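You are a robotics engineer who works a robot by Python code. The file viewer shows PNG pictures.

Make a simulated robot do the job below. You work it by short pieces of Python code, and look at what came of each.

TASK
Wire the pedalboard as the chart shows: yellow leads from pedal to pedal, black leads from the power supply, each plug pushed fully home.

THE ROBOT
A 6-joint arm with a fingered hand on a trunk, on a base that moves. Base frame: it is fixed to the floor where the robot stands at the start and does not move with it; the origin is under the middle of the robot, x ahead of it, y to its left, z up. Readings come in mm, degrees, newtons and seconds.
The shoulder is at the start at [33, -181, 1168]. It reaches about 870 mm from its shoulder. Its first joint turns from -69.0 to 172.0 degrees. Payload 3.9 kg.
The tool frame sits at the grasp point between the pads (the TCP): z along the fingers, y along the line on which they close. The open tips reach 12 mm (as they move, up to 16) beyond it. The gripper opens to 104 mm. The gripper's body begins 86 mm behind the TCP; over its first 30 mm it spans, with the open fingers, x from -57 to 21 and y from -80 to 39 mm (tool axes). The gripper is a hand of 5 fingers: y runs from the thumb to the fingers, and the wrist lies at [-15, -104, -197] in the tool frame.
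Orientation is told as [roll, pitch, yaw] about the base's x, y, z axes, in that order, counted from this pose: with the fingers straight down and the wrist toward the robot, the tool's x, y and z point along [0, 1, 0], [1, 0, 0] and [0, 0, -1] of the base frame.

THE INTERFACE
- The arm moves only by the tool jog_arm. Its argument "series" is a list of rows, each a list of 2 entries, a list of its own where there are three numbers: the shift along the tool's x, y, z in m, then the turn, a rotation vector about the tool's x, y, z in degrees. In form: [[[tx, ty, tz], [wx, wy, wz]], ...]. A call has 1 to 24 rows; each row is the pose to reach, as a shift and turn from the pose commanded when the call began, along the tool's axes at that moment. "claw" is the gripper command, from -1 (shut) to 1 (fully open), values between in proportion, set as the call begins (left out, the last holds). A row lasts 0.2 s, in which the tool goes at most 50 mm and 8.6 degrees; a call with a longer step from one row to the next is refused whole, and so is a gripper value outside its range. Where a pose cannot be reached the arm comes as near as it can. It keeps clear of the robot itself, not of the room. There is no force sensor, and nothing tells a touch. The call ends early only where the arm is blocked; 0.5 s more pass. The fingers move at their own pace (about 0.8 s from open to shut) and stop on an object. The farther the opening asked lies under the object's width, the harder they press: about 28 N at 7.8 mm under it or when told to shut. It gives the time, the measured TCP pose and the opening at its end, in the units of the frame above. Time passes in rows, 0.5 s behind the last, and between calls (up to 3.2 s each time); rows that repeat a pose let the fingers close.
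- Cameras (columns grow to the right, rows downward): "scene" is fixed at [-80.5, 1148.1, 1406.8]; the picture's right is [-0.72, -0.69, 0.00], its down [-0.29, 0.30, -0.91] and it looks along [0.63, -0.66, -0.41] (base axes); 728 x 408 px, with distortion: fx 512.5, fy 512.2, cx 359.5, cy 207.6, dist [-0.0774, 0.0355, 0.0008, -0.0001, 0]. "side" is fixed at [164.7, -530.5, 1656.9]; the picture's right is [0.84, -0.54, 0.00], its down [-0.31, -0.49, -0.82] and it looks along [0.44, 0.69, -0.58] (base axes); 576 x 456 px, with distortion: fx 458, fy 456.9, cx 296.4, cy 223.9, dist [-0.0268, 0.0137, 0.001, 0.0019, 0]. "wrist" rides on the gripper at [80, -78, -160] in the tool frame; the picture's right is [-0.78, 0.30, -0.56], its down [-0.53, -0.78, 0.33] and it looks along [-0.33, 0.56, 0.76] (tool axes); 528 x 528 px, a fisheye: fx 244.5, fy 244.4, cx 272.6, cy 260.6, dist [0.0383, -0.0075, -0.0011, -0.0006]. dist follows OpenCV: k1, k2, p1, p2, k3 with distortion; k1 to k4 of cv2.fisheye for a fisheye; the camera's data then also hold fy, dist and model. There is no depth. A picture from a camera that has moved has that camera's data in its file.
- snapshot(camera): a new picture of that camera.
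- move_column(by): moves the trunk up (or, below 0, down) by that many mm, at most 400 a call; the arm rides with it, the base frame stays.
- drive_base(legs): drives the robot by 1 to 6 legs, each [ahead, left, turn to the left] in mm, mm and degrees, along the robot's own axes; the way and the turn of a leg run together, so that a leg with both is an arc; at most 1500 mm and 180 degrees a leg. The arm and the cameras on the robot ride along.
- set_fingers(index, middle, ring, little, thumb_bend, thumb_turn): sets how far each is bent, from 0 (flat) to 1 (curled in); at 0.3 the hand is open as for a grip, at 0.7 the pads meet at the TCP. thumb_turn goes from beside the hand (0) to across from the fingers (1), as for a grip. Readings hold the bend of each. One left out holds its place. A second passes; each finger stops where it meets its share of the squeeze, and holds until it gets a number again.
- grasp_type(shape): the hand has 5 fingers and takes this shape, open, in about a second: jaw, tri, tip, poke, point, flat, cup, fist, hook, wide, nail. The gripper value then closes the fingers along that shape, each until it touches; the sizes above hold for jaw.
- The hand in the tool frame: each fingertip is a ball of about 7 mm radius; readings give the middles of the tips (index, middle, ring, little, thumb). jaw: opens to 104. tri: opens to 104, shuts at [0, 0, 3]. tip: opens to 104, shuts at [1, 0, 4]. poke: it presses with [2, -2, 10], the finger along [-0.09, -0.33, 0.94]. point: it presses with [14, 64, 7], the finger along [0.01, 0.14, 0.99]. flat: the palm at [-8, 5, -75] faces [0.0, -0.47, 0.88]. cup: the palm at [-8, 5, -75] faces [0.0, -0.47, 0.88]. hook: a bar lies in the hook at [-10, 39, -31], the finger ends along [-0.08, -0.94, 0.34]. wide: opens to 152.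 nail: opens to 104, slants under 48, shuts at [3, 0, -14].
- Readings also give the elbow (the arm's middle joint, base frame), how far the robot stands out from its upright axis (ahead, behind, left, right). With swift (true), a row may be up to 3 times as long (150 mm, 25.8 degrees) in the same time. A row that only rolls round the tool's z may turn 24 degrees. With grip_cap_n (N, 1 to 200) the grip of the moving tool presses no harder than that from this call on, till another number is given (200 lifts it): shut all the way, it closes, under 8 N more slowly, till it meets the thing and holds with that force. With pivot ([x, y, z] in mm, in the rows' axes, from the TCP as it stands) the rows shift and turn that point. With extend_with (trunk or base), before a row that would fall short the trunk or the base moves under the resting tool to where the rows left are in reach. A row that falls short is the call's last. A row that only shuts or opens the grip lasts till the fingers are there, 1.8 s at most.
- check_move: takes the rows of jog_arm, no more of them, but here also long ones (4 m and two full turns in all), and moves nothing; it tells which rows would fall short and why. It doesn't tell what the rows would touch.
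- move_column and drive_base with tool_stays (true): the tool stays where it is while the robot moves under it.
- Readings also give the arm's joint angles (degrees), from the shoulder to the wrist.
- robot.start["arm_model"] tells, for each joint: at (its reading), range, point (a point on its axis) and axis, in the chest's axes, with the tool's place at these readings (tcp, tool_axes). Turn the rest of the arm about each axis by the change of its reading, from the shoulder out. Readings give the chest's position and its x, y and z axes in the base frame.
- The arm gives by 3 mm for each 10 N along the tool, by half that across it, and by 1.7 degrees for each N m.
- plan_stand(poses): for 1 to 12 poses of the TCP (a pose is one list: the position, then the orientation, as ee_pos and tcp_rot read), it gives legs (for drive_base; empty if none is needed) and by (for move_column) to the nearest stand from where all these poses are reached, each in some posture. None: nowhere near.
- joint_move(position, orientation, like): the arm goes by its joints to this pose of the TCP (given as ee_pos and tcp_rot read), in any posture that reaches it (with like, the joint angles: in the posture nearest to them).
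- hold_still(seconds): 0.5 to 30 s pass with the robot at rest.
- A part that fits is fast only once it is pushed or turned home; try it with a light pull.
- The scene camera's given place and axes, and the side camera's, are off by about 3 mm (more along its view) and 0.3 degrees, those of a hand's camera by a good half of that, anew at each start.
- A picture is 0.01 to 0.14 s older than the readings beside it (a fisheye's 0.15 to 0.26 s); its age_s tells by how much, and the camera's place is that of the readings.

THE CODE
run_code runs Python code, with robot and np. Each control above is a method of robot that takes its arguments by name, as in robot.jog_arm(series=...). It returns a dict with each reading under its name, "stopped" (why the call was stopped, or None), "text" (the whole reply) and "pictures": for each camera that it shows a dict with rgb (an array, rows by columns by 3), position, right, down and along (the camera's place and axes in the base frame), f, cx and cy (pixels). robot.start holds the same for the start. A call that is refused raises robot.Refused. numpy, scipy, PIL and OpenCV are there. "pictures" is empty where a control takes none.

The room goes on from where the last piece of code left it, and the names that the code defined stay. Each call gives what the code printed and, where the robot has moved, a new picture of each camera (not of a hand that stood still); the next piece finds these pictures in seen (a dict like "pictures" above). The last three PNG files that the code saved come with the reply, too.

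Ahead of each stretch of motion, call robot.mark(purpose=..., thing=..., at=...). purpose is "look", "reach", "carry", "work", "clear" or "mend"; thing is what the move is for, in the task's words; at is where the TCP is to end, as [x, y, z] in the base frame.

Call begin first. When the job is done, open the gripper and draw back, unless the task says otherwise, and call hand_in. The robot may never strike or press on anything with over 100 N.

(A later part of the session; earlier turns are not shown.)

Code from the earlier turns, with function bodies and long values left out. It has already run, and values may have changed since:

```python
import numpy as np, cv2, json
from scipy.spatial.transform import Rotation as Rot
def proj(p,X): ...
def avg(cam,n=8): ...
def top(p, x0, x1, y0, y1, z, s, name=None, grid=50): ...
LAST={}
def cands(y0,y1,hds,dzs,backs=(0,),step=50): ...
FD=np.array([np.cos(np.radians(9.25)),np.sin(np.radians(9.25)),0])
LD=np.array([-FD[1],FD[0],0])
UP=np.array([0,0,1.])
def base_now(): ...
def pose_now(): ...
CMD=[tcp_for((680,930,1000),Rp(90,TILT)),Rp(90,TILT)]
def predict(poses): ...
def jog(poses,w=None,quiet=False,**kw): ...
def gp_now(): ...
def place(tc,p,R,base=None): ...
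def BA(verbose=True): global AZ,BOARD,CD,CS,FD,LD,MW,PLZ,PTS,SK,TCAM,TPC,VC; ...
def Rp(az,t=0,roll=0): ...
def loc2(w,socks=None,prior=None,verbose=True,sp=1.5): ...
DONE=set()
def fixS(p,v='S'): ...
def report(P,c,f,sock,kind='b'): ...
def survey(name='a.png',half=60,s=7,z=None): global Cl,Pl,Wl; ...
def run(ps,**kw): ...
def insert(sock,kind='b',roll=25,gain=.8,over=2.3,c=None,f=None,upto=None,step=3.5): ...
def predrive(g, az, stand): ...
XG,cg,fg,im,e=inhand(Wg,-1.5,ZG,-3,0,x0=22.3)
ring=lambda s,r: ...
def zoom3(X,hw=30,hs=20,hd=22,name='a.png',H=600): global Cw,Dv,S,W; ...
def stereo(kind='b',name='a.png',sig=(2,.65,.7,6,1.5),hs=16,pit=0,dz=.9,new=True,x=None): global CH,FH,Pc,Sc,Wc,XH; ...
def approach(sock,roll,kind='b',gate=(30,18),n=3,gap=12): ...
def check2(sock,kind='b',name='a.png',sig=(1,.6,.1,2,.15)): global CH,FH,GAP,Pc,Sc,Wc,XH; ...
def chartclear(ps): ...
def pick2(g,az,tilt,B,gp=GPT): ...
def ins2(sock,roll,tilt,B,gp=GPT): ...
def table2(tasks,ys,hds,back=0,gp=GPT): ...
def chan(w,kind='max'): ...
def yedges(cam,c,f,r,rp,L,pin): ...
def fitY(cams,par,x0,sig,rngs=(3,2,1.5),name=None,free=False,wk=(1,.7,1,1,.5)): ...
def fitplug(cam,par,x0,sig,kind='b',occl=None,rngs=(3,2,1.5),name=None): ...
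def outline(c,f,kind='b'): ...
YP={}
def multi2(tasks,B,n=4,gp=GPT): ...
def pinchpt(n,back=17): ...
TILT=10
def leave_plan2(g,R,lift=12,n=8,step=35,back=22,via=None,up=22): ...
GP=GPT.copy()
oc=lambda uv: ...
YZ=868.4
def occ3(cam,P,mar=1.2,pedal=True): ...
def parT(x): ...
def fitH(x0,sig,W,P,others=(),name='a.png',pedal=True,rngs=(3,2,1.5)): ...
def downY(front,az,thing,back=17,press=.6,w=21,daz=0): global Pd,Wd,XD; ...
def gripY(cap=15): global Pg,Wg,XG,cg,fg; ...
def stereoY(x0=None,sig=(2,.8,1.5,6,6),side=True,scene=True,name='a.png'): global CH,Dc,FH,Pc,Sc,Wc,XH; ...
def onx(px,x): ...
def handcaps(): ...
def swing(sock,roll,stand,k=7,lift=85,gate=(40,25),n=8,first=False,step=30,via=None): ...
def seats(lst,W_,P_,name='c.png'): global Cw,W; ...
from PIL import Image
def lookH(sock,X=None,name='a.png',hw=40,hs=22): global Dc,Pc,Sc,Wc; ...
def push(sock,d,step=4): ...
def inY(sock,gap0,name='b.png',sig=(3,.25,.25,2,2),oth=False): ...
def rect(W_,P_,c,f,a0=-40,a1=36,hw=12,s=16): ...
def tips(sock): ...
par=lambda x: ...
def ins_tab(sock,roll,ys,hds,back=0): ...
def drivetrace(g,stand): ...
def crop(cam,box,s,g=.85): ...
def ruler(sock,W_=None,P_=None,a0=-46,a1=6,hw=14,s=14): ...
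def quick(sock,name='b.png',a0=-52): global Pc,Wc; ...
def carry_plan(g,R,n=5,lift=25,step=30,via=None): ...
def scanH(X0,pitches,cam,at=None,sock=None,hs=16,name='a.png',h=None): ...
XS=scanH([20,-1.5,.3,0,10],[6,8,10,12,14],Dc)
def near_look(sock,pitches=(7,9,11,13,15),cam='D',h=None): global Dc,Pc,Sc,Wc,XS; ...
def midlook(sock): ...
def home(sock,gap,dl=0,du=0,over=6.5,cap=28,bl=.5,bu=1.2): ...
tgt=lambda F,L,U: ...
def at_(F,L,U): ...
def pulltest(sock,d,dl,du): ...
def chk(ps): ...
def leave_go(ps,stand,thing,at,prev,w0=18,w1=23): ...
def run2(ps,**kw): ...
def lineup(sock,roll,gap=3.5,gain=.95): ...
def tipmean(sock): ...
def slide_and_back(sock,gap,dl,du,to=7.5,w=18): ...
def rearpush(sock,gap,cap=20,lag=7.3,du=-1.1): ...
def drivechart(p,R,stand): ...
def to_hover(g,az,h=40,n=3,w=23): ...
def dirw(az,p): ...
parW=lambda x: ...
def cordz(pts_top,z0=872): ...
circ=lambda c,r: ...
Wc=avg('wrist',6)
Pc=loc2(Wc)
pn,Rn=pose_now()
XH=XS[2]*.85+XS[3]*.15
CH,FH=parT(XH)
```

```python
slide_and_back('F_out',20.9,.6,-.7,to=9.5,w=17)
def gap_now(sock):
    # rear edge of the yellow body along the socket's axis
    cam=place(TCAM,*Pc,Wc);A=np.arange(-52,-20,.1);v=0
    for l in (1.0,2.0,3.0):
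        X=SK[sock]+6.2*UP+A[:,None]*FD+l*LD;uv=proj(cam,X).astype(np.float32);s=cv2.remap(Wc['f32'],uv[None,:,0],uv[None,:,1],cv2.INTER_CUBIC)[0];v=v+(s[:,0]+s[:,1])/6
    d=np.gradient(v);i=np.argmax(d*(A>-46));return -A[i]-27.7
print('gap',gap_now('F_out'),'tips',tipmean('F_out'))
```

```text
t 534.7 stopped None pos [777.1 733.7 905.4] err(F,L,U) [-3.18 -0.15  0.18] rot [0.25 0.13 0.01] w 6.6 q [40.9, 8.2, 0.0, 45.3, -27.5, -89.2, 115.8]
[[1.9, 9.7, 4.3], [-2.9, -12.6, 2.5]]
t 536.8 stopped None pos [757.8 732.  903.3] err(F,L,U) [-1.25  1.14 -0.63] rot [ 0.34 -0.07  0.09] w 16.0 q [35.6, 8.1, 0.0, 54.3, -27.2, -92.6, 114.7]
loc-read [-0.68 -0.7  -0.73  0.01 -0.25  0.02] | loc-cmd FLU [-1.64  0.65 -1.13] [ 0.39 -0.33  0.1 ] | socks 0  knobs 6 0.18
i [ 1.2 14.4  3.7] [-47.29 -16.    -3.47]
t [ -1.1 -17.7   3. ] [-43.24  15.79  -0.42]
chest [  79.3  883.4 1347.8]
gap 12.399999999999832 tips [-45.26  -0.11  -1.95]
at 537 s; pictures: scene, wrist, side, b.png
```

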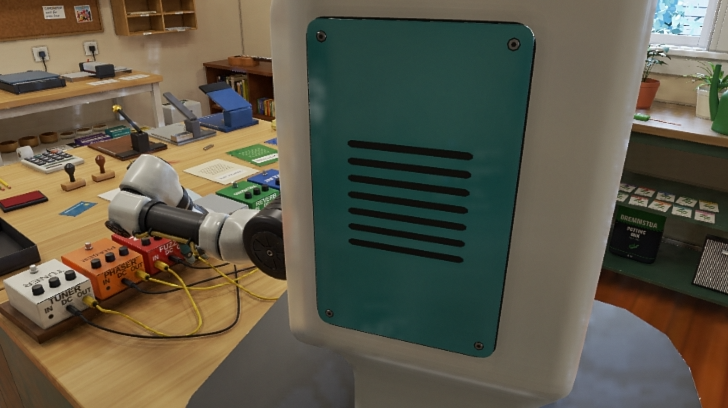

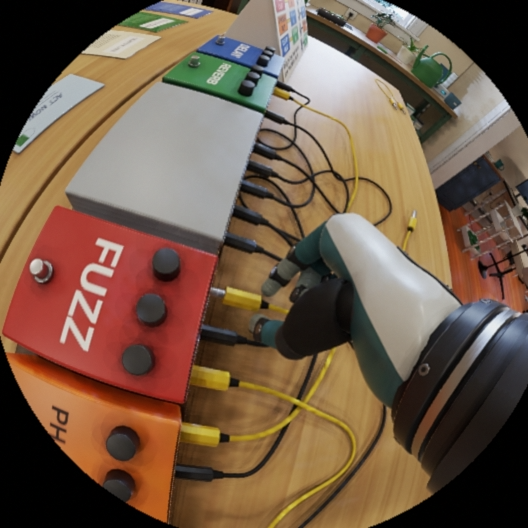

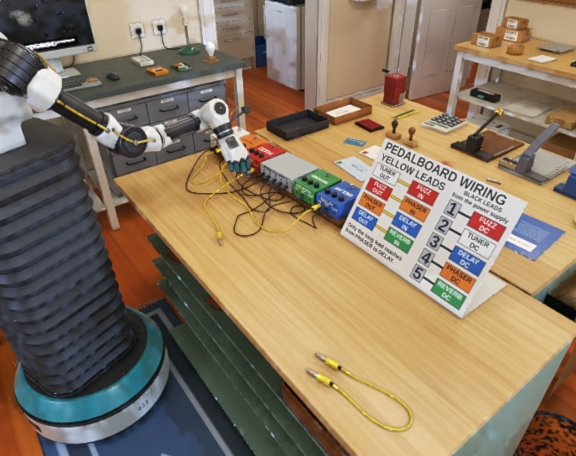

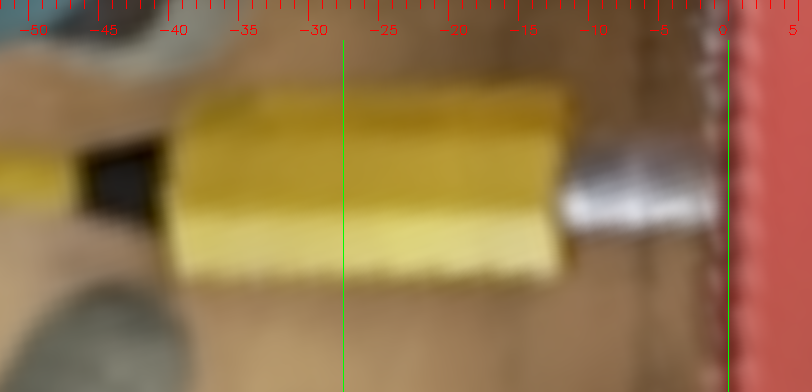

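```python
def rearpush(sock,gap,cap=20,lag=7.3,du=-1.1,dl=0,beh=34):
    tm=tipmean(sock);R=CMD[1];F0=-(gap+beh);p0=CMD[0]+(F0-tm[0])*FD+(dl-tm[1])*LD+(du-tm[2])*UP;dist=-32.6-F0+lag
    rel=[(.25,.2,.3),(.5,.6,.7),(.72,1.0,1.2),(.9,1.2,2.2),(1,2.0,1.4),(1,.9,2.2)]
    ps=[(p0+FD*dist*s+LD*l+UP*u,R) for s,l,u in rel];pr=predict(ps+[(ps[-1][0]+6*FD,R)]);assert pr[1]>3,pr
    robot.mark(purpose='work',thing='push plug home in '+sock,at=[float(v) for v in ps[-1][0]])
    if F0<tm[0]-1.5: jog([(p0,R)],quiet=True)
    jog([(p0,R)]*4+ps,w=0,grip_cap_n=cap);quick(sock);print('gap',gap_now(sock))
rearpush('F_out',12.4,dl=-.6,beh=35)
```

```text
t 540.4 stopped None pos [771.2 734.8 906.1] err(F,L,U) [-7.54  1.34 -0.88] rot [ 0.27  0.43 -0.36] w 0.2 q [40.4, 8.1, 0.0, 46.4, -27.4, -90.3, 115.6]
loc-read [ 0.02 -0.36 -0.8   0.    0.    0.06] | loc-cmd FLU [-6.98  0.1  -0.83] [ 0.24  0.47 -0.32] | socks 0  knobs 6 0.21
i [1.  6.1 5.1] [-31.02  -7.94  -0.81]
t [-4.7 -7.2  1.8] [-34.38   6.13   2.48]
chest [  76.8  881.2 1347.9]
gap 3.699999999999708
at 540 s; pictures: scene, wrist, side, b.png
```

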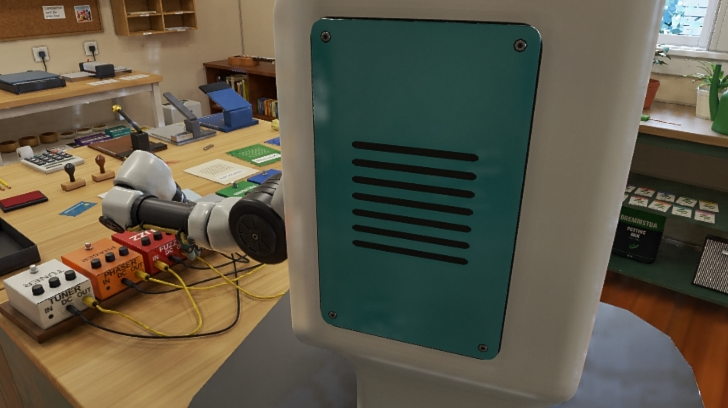

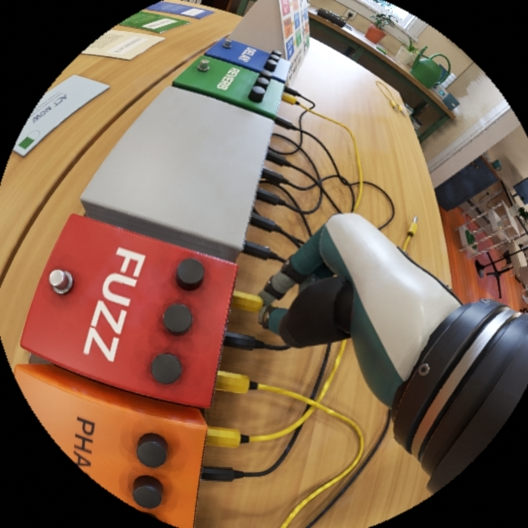

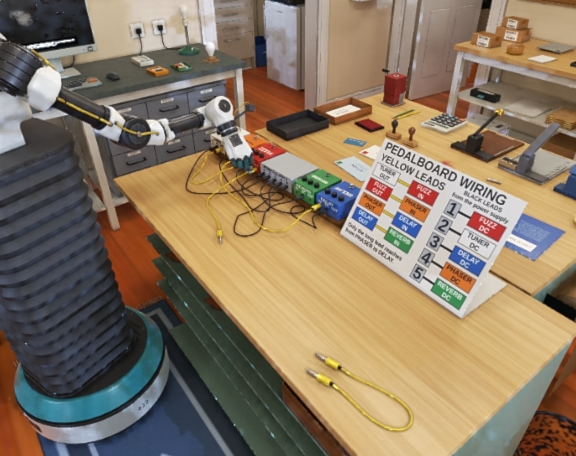

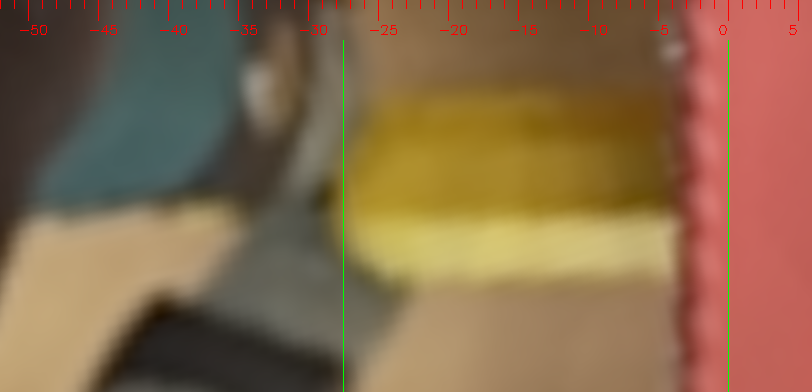

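```python
p0=CMD[0].copy();R=CMD[1]
r=jog([(p0+1.2*LD+.8*FD-.8*UP,R)]);quick('F_out');a=ruler('F_out',a0=-52)
pulltest('F_out',10.6,-1.8,-1.0);Image.fromarray(np.vstack([a,ruler('F_out',a0=-52)])).save('b.png')
Dc=fixS(avg('side',16),'D');a=top(Dc,400,850,350,950,YZ,1.5,grid=50);b=top(Dc,480,593,410,540,YZ,6,grid=10);h=min(len(a),len(b));Image.fromarray(np.hstack([a[:h],b[:h]])).save('a.png')
```

```text
t 540.8 stopped None pos [771.5 735.2 905.9] err(F,L,U) [-7.98  0.48 -0.28] rot [ 0.17  0.43 -0.36] w 0.2 q [40.6, 8.1, 0.0, 45.9, -27.5, -90.1, 115.7]
loc-read [ 0.23 -0.66 -0.29  0.06  0.01  0.08] | loc-cmd FLU [-7.27 -1.15  0.31] [ 0.22  0.47 -0.31] | socks 0  knobs 6 0.2
i [1.  6.1 5.1] [-30.51  -8.    -0.47]
t [-4.7 -7.2  1.8] [-33.87   6.08   2.82]
chest [  76.4  881.1 1347.9]
t 541.4 stopped None pos [770.  733.4 906. ] err(F,L,U) [0.85 0.75 0.82] rot [ 0.44 -0.17 -0.01] w 0.2 q [38.4, 8.2, 0.0, 50.0, -27.3, -91.1, 115.2]
loc-read [ 0.12  0.32 -0.21  0.01 -0.05 -0.09] | loc-cmd FLU [1.76 0.7  1.09] [ 0.42 -0.22 -0.09] | socks 0  knobs 6 0.21
i [2.2 4.9 5.8] [-30.45  -6.99  -1.03]
t [-3.2 -7.   2.7] [-33.86   5.65   1.98]
chest [  80.2  882.2 1347.1]
at 541 s; pictures: scene, wrist, side, b.png, a.png
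```

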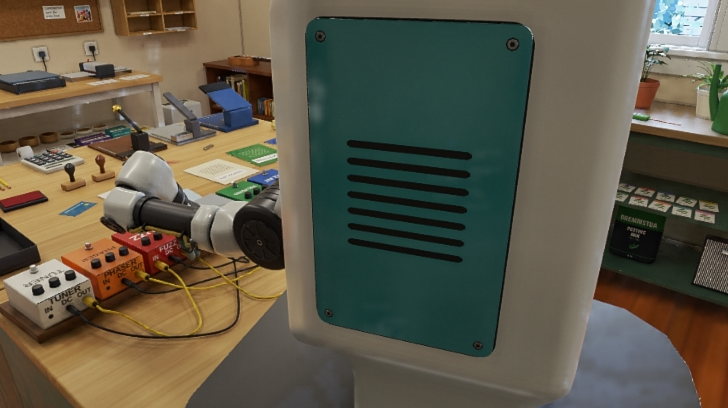

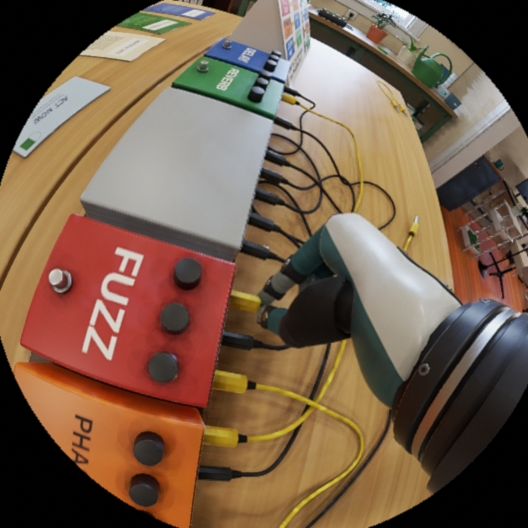

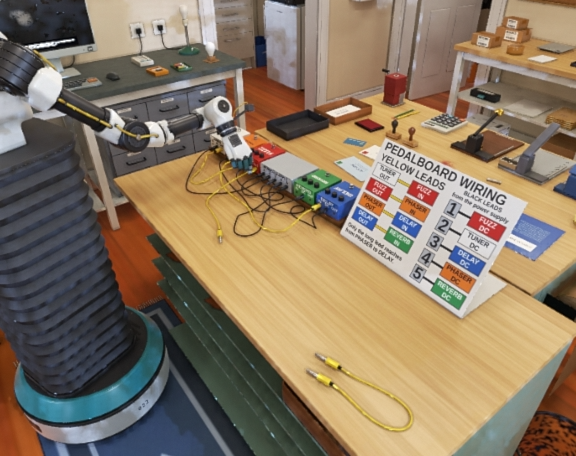

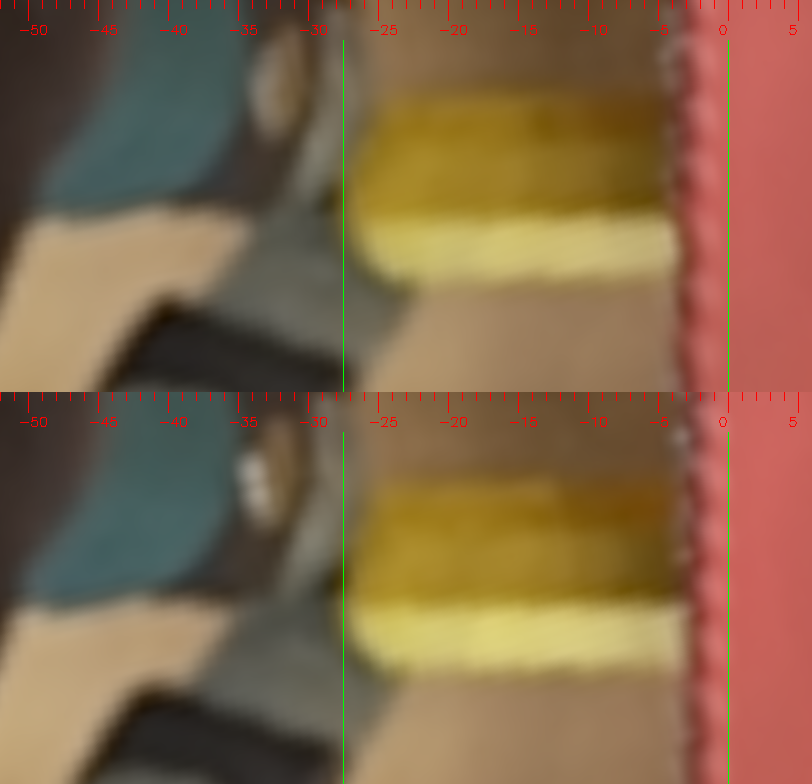

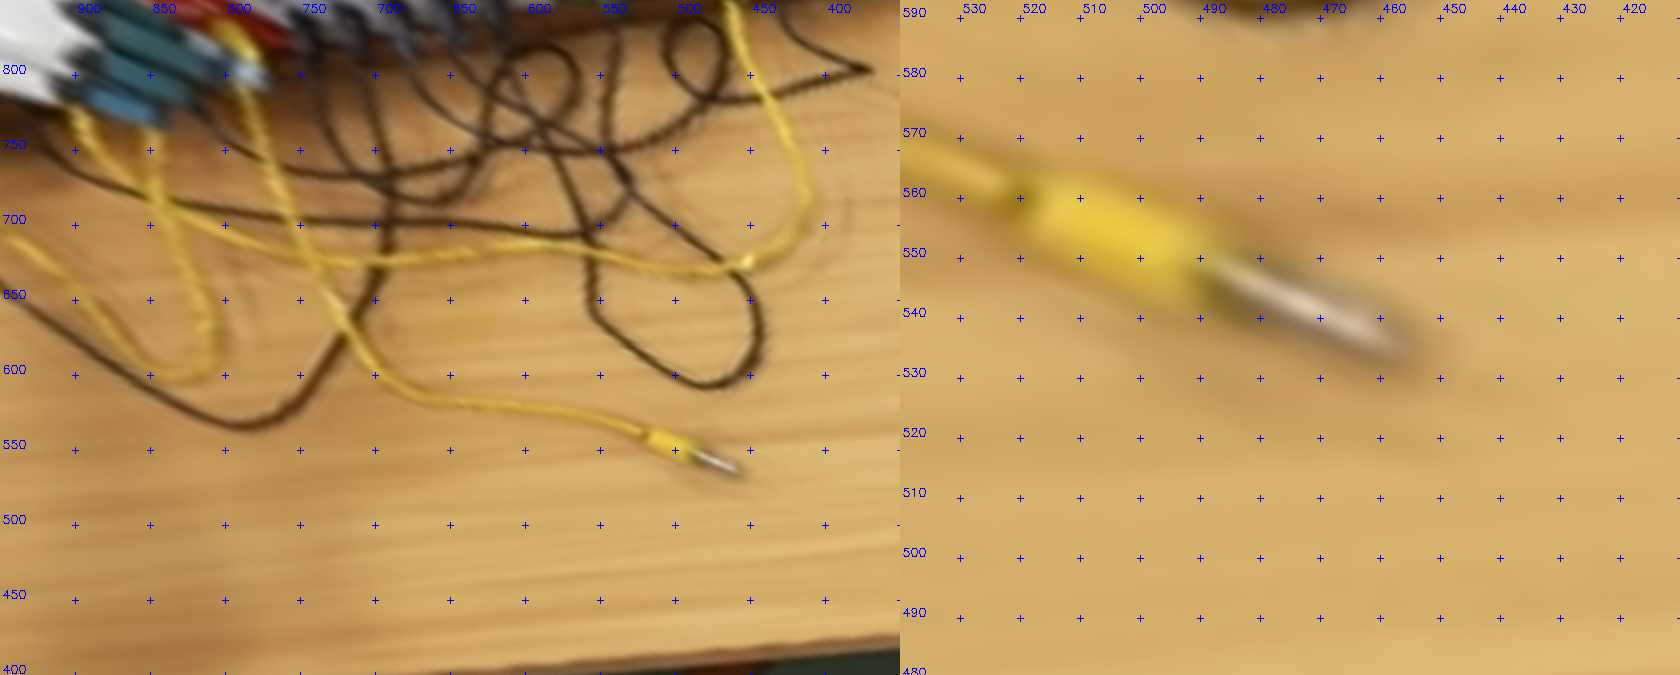

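```python
DONE.add('F_out');YP['1b']=(548,489,248.5);gL=pinchpt('1b',18);az=248.5
multi2([(gL,az,10),(gL,az-4,10),(gL,az+4,10),('P_in',-3,12),('P_in',2,10)],cands(740,1000,np.arange(28,44,1.),(170,),backs=(0,15,30),step=20),n=6);print(base_now())
```

```text
[ 82. 820.  39. 170.] [13. 13. 12. 13. 11.] [[-14, 62, 0, 79, 88, -101, -128], [-14, 63, 0, 78, 90, -100, -126], [-13, 61, 0, 80, 85, -103, -130], [53, 1, 0, 20, -40, -86, 131], [51, 2, 0, 26, -33, -87, 127]]
[ 98. 800.  38. 170.] [13. 12. 12. 12. 11.] [[-15, 61, 0, 86, 88, -101, -123], [-16, 62, 0, 85, 91, -99, -121], [-15, 60, 0, 87, 85, -103, -125], [54, -3, 0, 18, -41, -86, 133], [51, -1, 0, 26, -35, -88, 128]]
[110. 840.  35. 170.] [13. 13. 11. 13. 11.] [[-14, 61, 0, 83, 86, -102, -128], [-15, 62, 0, 82, 89, -101, -125], [-14, 60, 0, 84, 83, -104, -130], [44, -3, 0, 36, -42, -91, 126], [44, -2, 0, 40, -36, -92, 122]]
[112. 820.  36. 170.] [12. 11. 12. 12. 11.] [[-16, 62, 0, 86, 87, -101, -124], [-17, 63, 0, 85, 90, -99, -122], [-16, 61, 0, 87, 85, -103, -127], [47, -4, 0, 32, -42, -91, 128], [46, -3, 0, 37, -37, -92, 125]]
[ 97. 820.  37. 170.] [13. 13. 11. 13. 11.] [[-14, 61, 0, 83, 86, -102, -126], [-14, 62, 0, 82, 89, -100, -124], [-13, 60, 0, 84, 84, -104, -128], [50, -2, 0, 25, -41, -88, 130], [49, -1, 0, 31, -35, -89, 126]]
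[ 95. 840.  37. 170.] [12. 12. 12. 12. 11.] [[-15, 62, 0, 80, 87, -102, -129], [-15, 63, 0, 79, 90, -100, -127], [-14, 62, 0, 81, 84, -103, -132], [46, -1, 0, 32, -40, -90, 127], [45, 1, 0, 37, -34, -91, 123]]
[107.4 895.4  23.7]
at 541 s; pictures: none, as the robot has not moved
```

```python
multi2([(gL,az,10),(gL,az-3,10),(gL,az+3,10),('P_in',-3,12)],cands(860,900,np.arange(32,36,.5),(170,),backs=(0,),step=20),n=4)
stand=(106,880,33.6)
gv,azv=predrive(gL+UP*46,az,stand);print(gv,azv)
ps=leave_plan2(gv,Rp(azv,TILT),lift=50,n=8);chk(ps);print(drivetrace(gv,stand))
```

```text
[104. 900.  34. 170.] [12. 12. 12. 12.] [[-14, 63, 0, 73, 85, -103, -138], [-13, 63, 0, 72, 86, -102, -137], [-14, 62, 0, 74, 83, -103, -140], [37, 1, 0, 48, -40, -92, 119]]
[106. 880.  34. 170.] [12. 12. 11. 13.] [[-14, 62, 0, 77, 85, -103, -135], [-14, 63, 0, 76, 87, -102, -133], [-14, 62, 0, 78, 83, -104, -136], [40, -1, 0, 45, -41, -92, 121]]
[108. 860.  35. 170.] [12. 11. 12. 12.] [[-15, 62, 0, 80, 86, -102, -131], [-15, 63, 0, 79, 88, -101, -129], [-15, 62, 0, 81, 84, -103, -133], [42, -2, 0, 41, -42, -92, 123]]
[108. 860.  34. 170.] [12. 13. 11. 13.] [[-14, 61, 0, 80, 85, -103, -131], [-14, 62, 0, 79, 87, -102, -129], [-14, 61, 0, 81, 83, -104, -133], [42, -2, 0, 40, -42, -91, 123]]
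[484.97 449.59 914.4 ] 238.6
   [730. 688. 951.] FLU [-81.  66.  50.] az 22 lean 10 xz 0.01
   [706. 653. 965.] FLU [-110.   36.   64.] az 53 lean 19 xz -0.12
   [675. 617. 974.] FLU [-146.    5.   72.] az 87 lean 28 xz -0.17
   [642. 577. 975.] FLU [-185.  -28.   73.] az 122 lean 36 xz -0.12
   [610. 537. 968.] FLU [-223.  -63.   66.] az 155 lean 40 xz 0.05
   [576. 500. 953.] FLU [-263.  -94.   52.] az 185 lean 36 xz 0.25
   [535. 469. 933.] FLU [-309. -118.   31.] az 215 lean 25 xz 0.32
   [485. 450. 914.] FLU [-361. -129.   13.] az 239 lean 10 xz 0.17
39 (array([ -16.,   70.,    0.,   82.,   93., -103., -130.]), np.float64(11.6)) 11.67525996526443
every row is in reach
[[-361.0, -129.0, 13.0], [-344.0, -121.0, 13.0], [-328.0, -113.0, 13.0], [-313.0, -104.0, 13.0], [-298.0, -95.0, 13.0], [-283.0, -85.0, 13.0]]
at 541 s; pictures: scene, wrist, side
```

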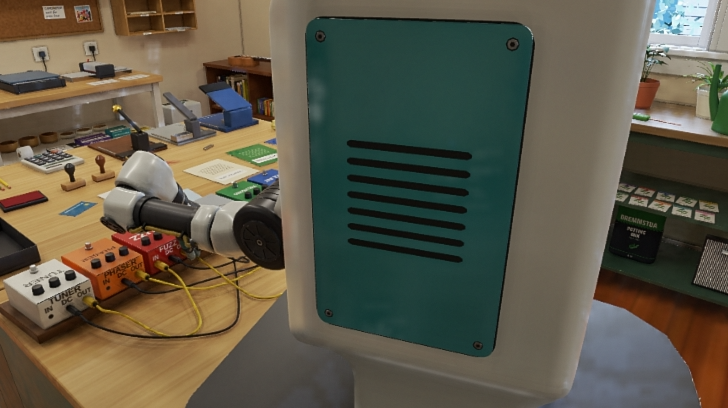

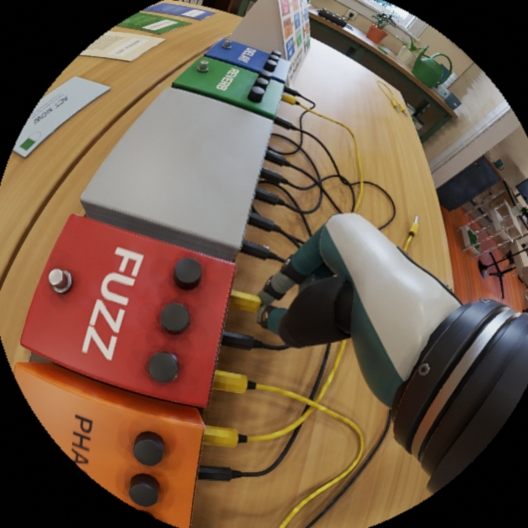

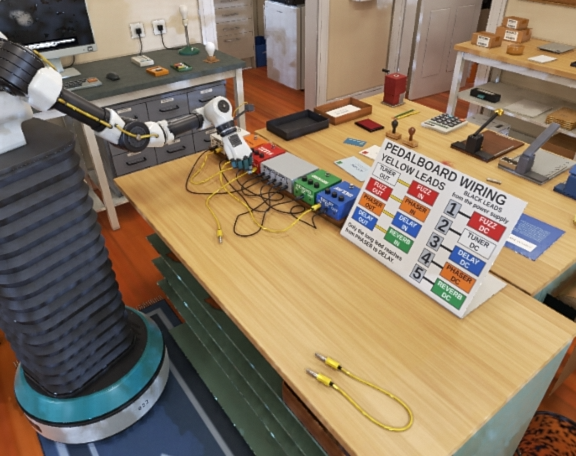

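```python
leave_go(ps,stand,'second plug of the short yellow lead',gL+UP*46-Rp(az,TILT)@GP,'plug in F_out')
im=survey(z=YZ);print(gp_now(),LAST['fingertips'])
```

```text
21 (array([ -16.,   70.,    0.,   82.,   93., -104., -130.]), np.float64(11.1))
t 551.4 stopped None pos [485.6 450.6 918.9] err(F,L,U) [-0.31 -0.38  0.73] rot [ 0.09 -0.05 -0.  ] w 23.4 q [-18.3, 72.8, 0.0, 83.8, 96.3, -101.5, -129.7]
{'time': 552.9, 'stopped': None, 'ee_pos': [554.5, 506.3, 917.9], 'tcp_rot': [9.9, 0.0, 158.4], 'width': 23.4, 'joint angles': [-17.4, 72.2, 0.0, 83.4, 95.5, -102.3, -129.7], 'robot x, y, heading': [100.8, 878.2, 33.4]}
cmd-read [-1.86 -0.77  0.09]
loc-read [0. 0. 0. 0. 0. 0.] | loc-cmd FLU [2.12 0.38 0.02] [ 0.06 -0.06  0.02] | socks 0  knobs 0 
[552.02 503.97 914.22] [[0.2, 18.6, 3.6], [-7.8, -3.9, -47.1], [-25.2, -7.4, -54.5], [-36.9, -9.0, -61.5], [-0.3, -20.7, 3.6]]
at 553 s; pictures: scene, wrist, side, a.png
```

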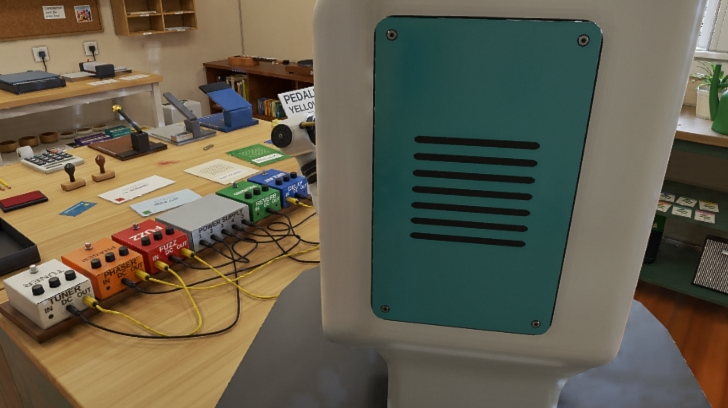

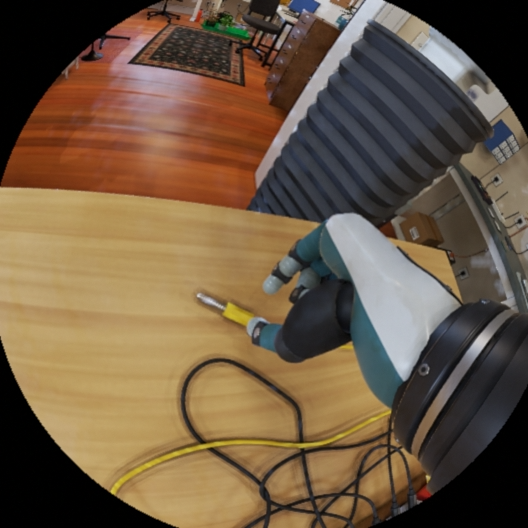

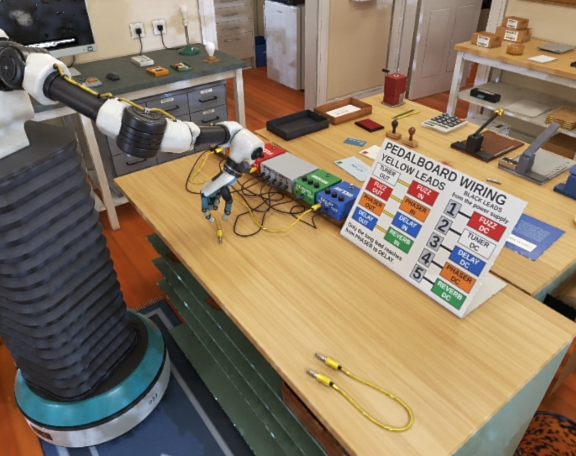

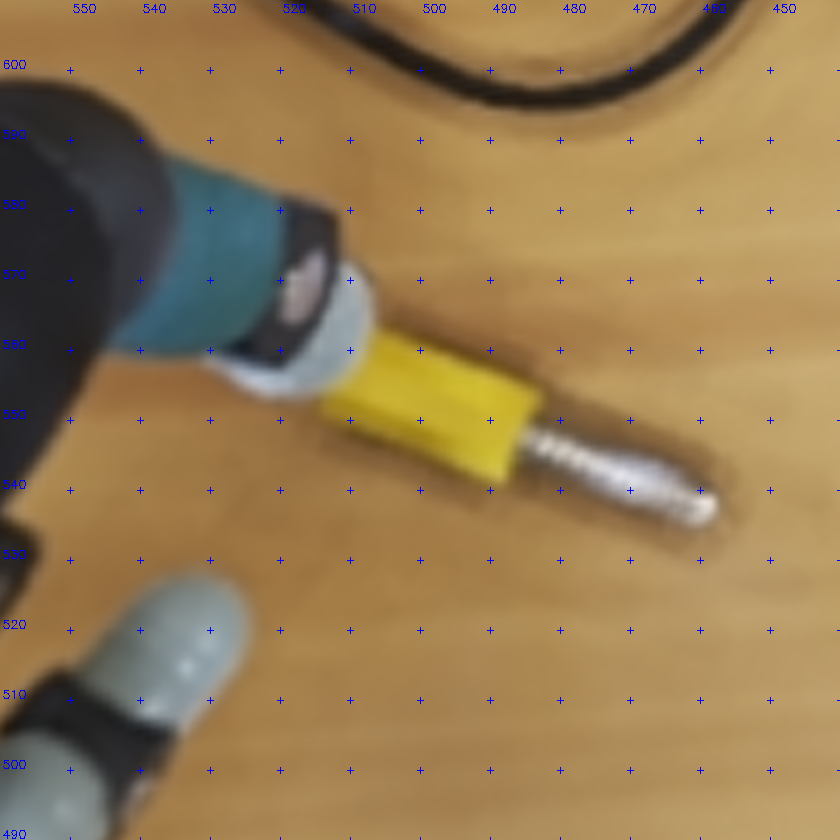

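```python
downY((547.5,485.5),248.5,'second plug of the short yellow lead',back=17.5,press=1.9,w=23)
assert abs(XD[1])<3 and 14.5<XD[0]<22
gripY(15)
cg,fg=parT([XG[0],-1,1.2,-4,12])
ps,at=swing('P_in',-3,None,k=7,lift=75,gate=(45,35),first=True);chk(ps)
```

```text
on table [547.68 485.47 248.95] 0.17
6 (array([  -9.,   60.,    0.,   76.,   81., -108., -135.]), np.float64(7.1))
t 554.4 stopped None pos [554.6 505.3 871.9] err(F,L,U) [2.88 2.03 1.05] rot [ 0.25 -0.13 -0.13] w 24.0 q [-8.1, 59.8, 0.0, 74.9, 80.3, -108.4, -135.2]
loc-read [0. 0. 0. 0. 0. 0.] | loc-cmd FLU [2.75 1.75 1.  ] [ 0.3  -0.12 -0.07] | socks 0  knobs 0 
d,y,h,yaw,pitch [17.6   0.15 -0.32  0.11 10.    6.67  3.1 ] 0.14
[[0.2, 18.6, 3.6], [-7.8, -3.9, -47.1], [-25.2, -7.4, -54.5], [-36.9, -9.0, -61.5], [0.4, -18.8, 3.7]] [553.91 503.45 868.07]
t 555.5 stopped None pos [555.6 504.2 873.3] err(F,L,U) [3.69 0.78 2.45] rot [ 0.21 -0.22 -0.13] w 6.8 q [-8.1, 59.9, 0.0, 75.0, 80.3, -108.2, -135.1]
[[1.3, 8.7, 4.7], [-0.1, -14.9, 2.7]]
loc-read [0. 0. 0. 0. 0. 0.] | loc-cmd FLU [4.2  0.88 2.57] [ 0.21 -0.26 -0.08] | socks 0  knobs 0 
d,y,h,yaw,pitch [17.92 -3.49 -0.32  0.15 10.    6.45  2.91] 0.17
[  26.55   -6.57    0.     73.65  -48.54 -107.61  112.92] 7.387048731870763
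   [600. 540. 919.] FLU [-232.  -58.   17.] az 228 lean 28 xz 0.33
   [635. 592. 951.] FLU [-189.  -13.   49.] az 200 lean 41 xz 0.2
   [656. 648. 974.] FLU [-160.   39.   72.] az 170 lean 43 xz -0.09
   [670. 699. 986.] FLU [-138.   87.   85.] az 135 lean 35 xz -0.28
   [684. 748. 987.] FLU [-116.  133.   85.] az 96 lean 23 xz -0.26
   [696. 793. 977.] FLU [-97. 176.  75.] az 60 lean 11 xz -0.11
   [695. 838. 957.] FLU [-91. 220.  56.] az 29 lean 4 xz 0.04
   [673. 887. 938.] FLU [-105.  272.   37.] az 6 lean 13 xz 0.21
33 (array([  24.,    5.,    0.,   86.,  -31., -107.,   83.]), np.float64(7.6)) chart 999
every row is in reach
at 556 s; pictures: scene, wrist, side, b.png, a.png
```

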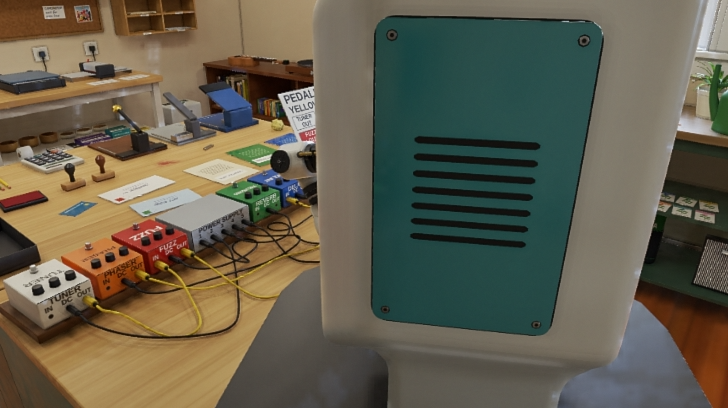

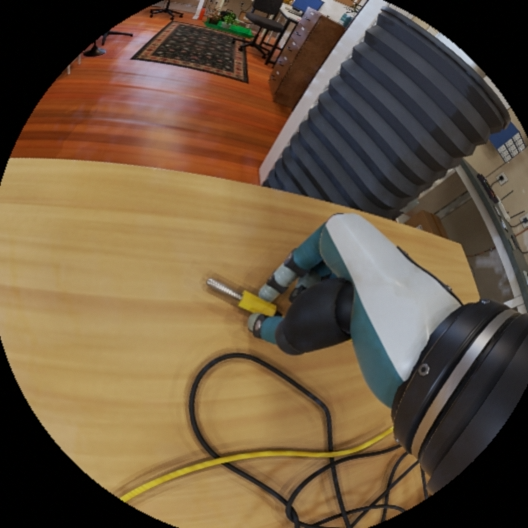

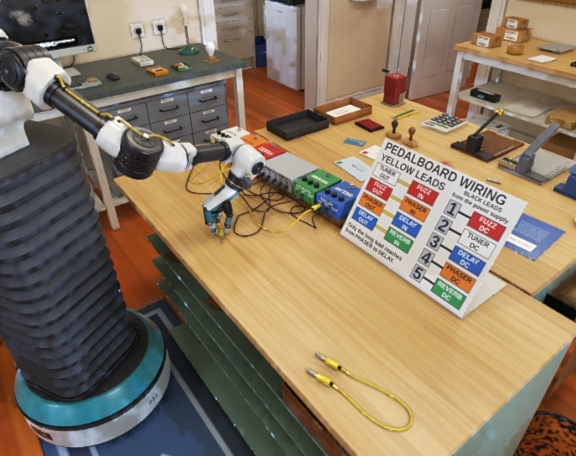

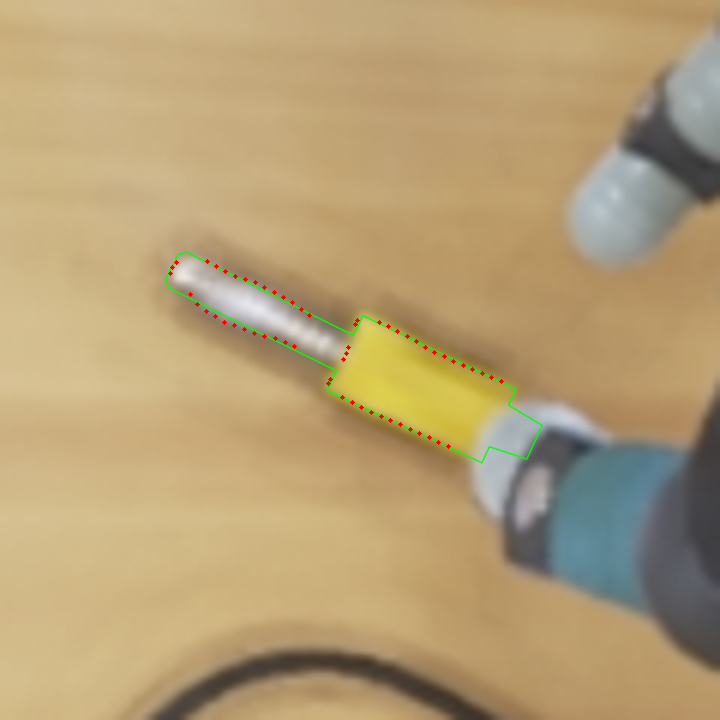

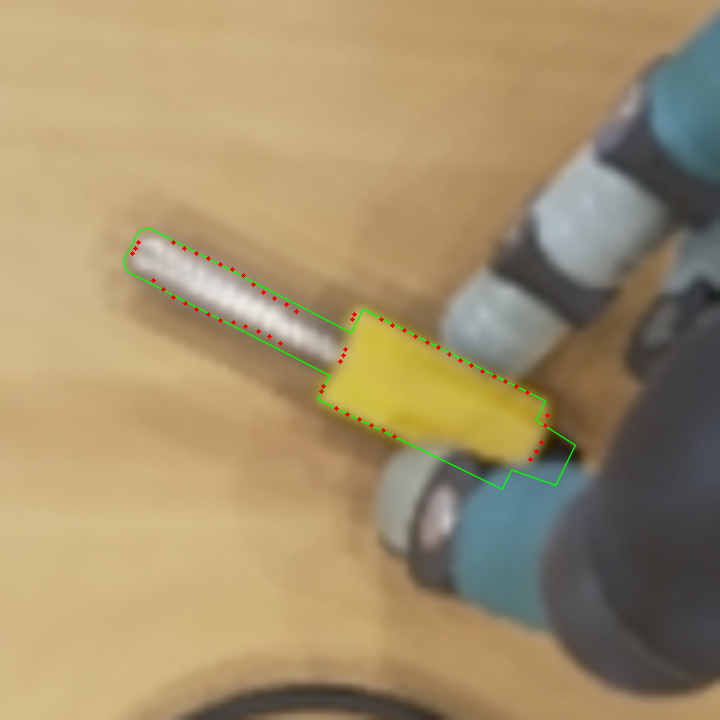

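```python
def span(): t=np.array(LAST['fingertips']);return np.linalg.norm(t[0]-t[4])
def run2(ps,**kw):
    if len(ps)>21:
        k=len(ps)//2;r=jog(ps[:k],quiet=True,**kw);print('span',span(),np.array(LAST['fingertips'])[[0,4]].tolist());assert not r['stopped'] and span()>17;ps=ps[k:]
    r=run(ps,**kw);print('span',span());return r
robot.mark(purpose='carry',thing='second plug of the short yellow lead to P_in',at=[float(v) for v in at]);run2(ps)
Wc=avg('wrist',6);Pc=loc2(Wc);Sc=fixS(avg('scene',8));Dc=fixS(avg('side',8),'D');print(np.array(LAST['fingertips'])[[0,4]].tolist())
XH,CH,FH=fitH([18,-2,1,0,11],(2,1.5,1,10,6),Wc,Pc,[(Sc,1)],name='b.png',rngs=(5,3,2,1.5))
```

```text
span 22.231958978011814 [[2.3, 8.3, 4.2], [1.1, -13.8, 2.1]]
17 (array([  24.,    5.,    0.,   86.,  -31., -107.,   83.]), np.float64(8.2))
t 563.9 stopped None pos [694.9 836.6 963.1] err(F,L,U) [ 0.82 -0.35  2.  ] rot [0.12 0.06 0.01] w 7.2 q [24.2, 5.2, 0.0, 85.5, -30.4, -106.5, 83.3]
span 22.231958978011814
loc-read [ 1.44  2.01 -0.43 -0.12 -0.06 -0.09] | loc-cmd FLU [2.98 1.27 1.76] [ 0.06 -0.08 -0.11] | socks 2 0.1 knobs 9 0.1
[[2.3, 8.3, 4.2], [1.1, -13.8, 2.1]]
d,y,h,yaw,pitch [18.42 -2.47 -3.17  0.73 18.63  4.87  3.79] 0.31
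at 564 s; pictures: scene, wrist, side, b.png
```

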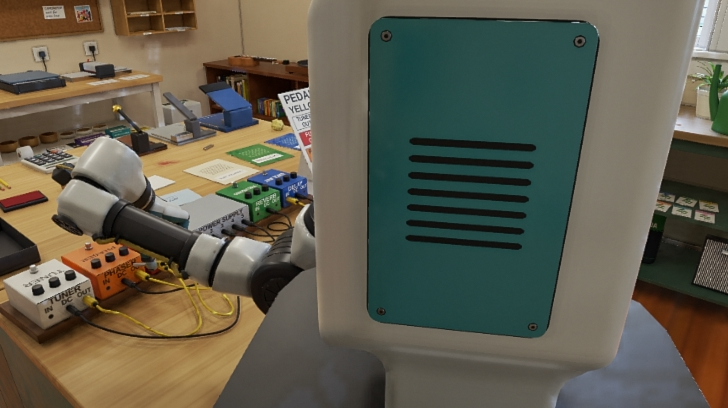

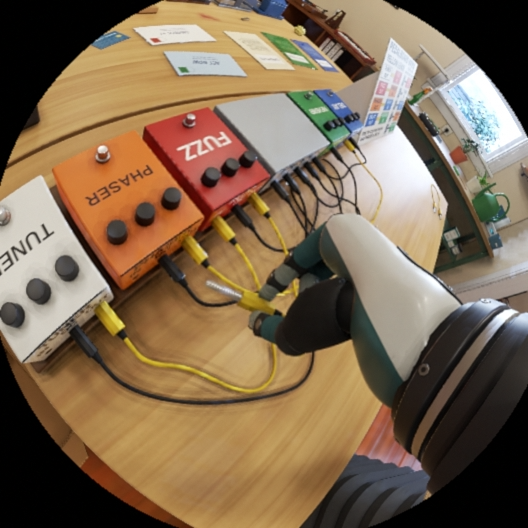

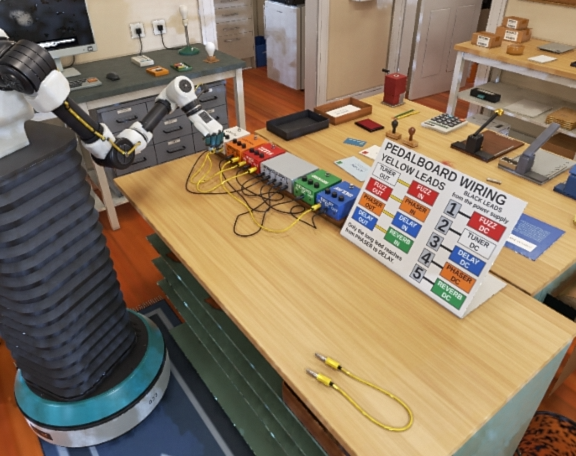

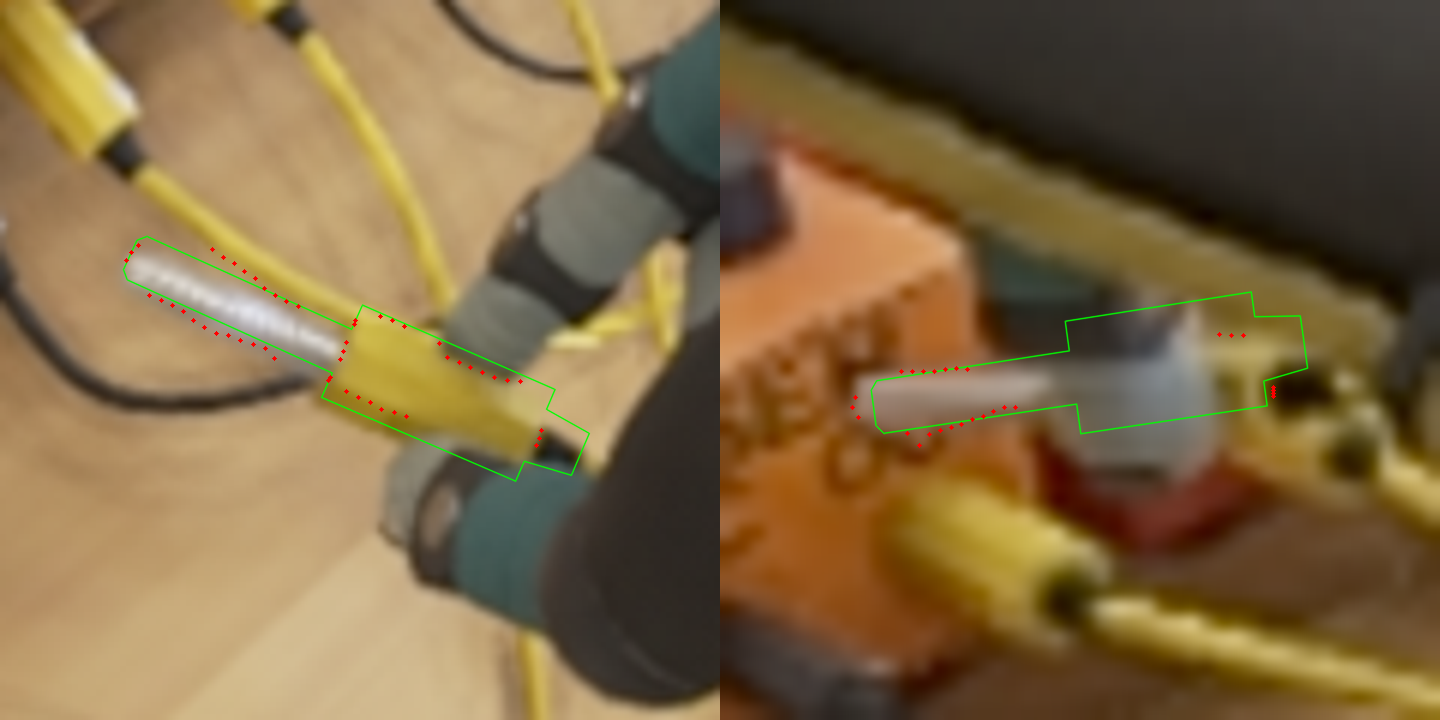

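```python
XS=scanH([18,-3,.5,0,12],[8,10,12,14,16],Sc,hs=22)
```

```text
[18.54 -2.31  0.5  -2.62  8.    6.63  3.31] 0.521
[18.41 -2.64  0.5   0.14 10.    6.81  4.1 ] 0.487
[18.2  -2.4   0.5  -0.64 12.    6.63  3.42] 0.452
[18.05 -2.39  0.5   0.24 14.    6.65  3.45] 0.486
[17.92 -2.39  0.5   1.13 16.    6.67  3.47] 0.432
at 564 s; pictures: a.png
```

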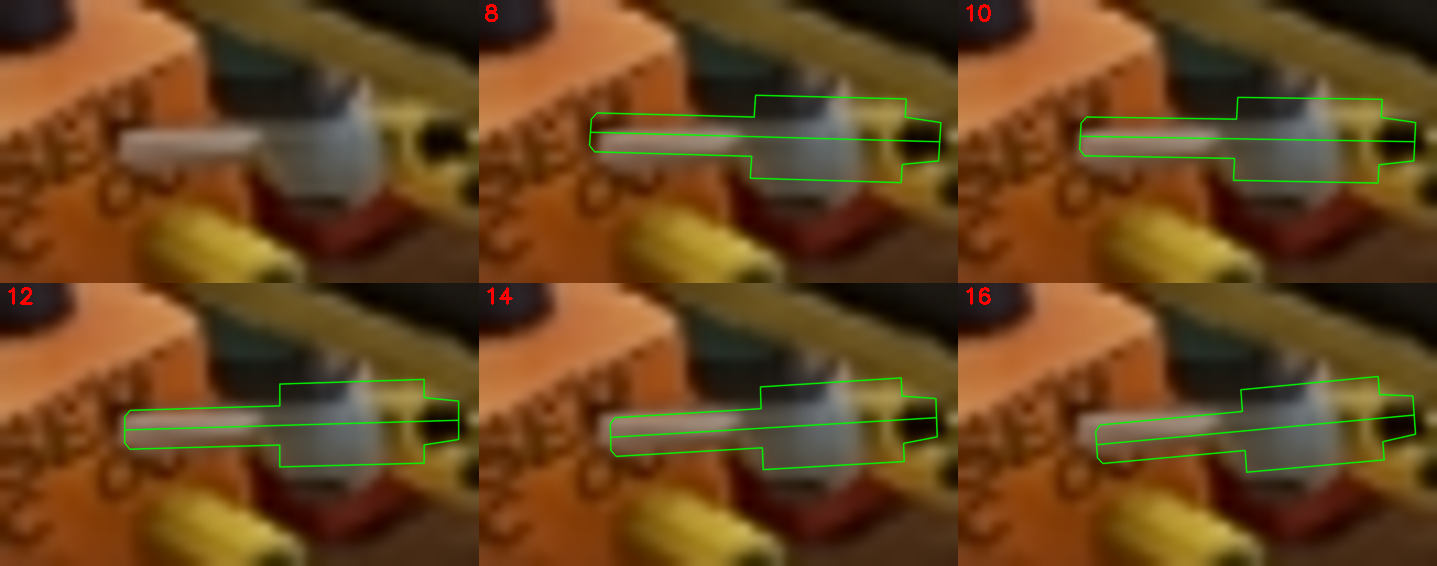

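```python
XH=np.array([18.2,-2.4,.8,-1.5,12.]);CH,FH=parT(XH);cg,fg=CH,FH
ps=approach('P_in',-2,kind='y',gate=(14,16),n=2,gap=7);assert predict(ps)[1]>3
run(ps);print('span',span());near_look('P_in',pitches=(8,10,12,14,16))
```

```text
[704. 862. 938.] FLU [-78. 242.  36.] az 17 lean 7 xz 0.11
   [706. 890. 918.] FLU [-72. 270.  16.] az 8 lean 12 xz 0.21
   [720. 892. 902.] FLU [-58. 270.   0.] az 8 lean 12 xz 0.21
(array([ 33.,  -3.,   0.,  57., -42., -97., 119.]), np.float64(9.6)) [(array([ 42.45,  -0.9 ,   0.  ,  40.27, -40.52, -91.67, 122.35]), np.float64(22.09661979794363))]
5 (array([ 33.,  -3.,   0.,  57., -42., -97., 119.]), np.float64(9.6))
t 565.4 stopped None pos [719.2 891.7 906.1] err(F,L,U) [ 1.03 -0.45  0.61] rot [ 0.29  0.1  -0.  ] w 7.2 q [32.6, -2.7, 0.0, 57.4, -42.1, -97.7, 118.3]
span 22.231958978011814
loc-read [ 0.66  0.36 -0.08 -0.1  -0.15 -0.19] | loc-cmd FLU [ 1.76 -0.33  0.58] [ 0.21 -0.1  -0.23] | socks 0  knobs 9 0.14
[[2.3, 8.3, 4.2], [1.1, -13.8, 2.1]]
[18.53 -2.44  0.8  -3.18  8.    6.41  3.36] 0.175 tip [-7.1  0.2  3.3] dir [1.6 4.1]
[18.41 -2.45  0.8  -2.35 10.    6.42  3.39] 0.18 tip [-7.1 -0.6  1.6] dir [0.7 2.1]
[18.27 -2.45  0.8  -1.51 12.    6.43  3.42] 0.159 tip [-7.2 -1.4 -0. ] dir [-0.2  0.1]
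[18.13 -2.46  0.8  -0.63 14.    6.44  3.45] 0.155 tip [-7.4 -2.1 -1.7] dir [-1.1 -1.8]
[18.01 -2.47  0.8   0.28 16.    6.45  3.47] 0.182 tip [-7.6 -2.9 -3.3] dir [-2.1 -3.8]
at 565 s; pictures: scene, wrist, side, a.png, b.png, c.png
```

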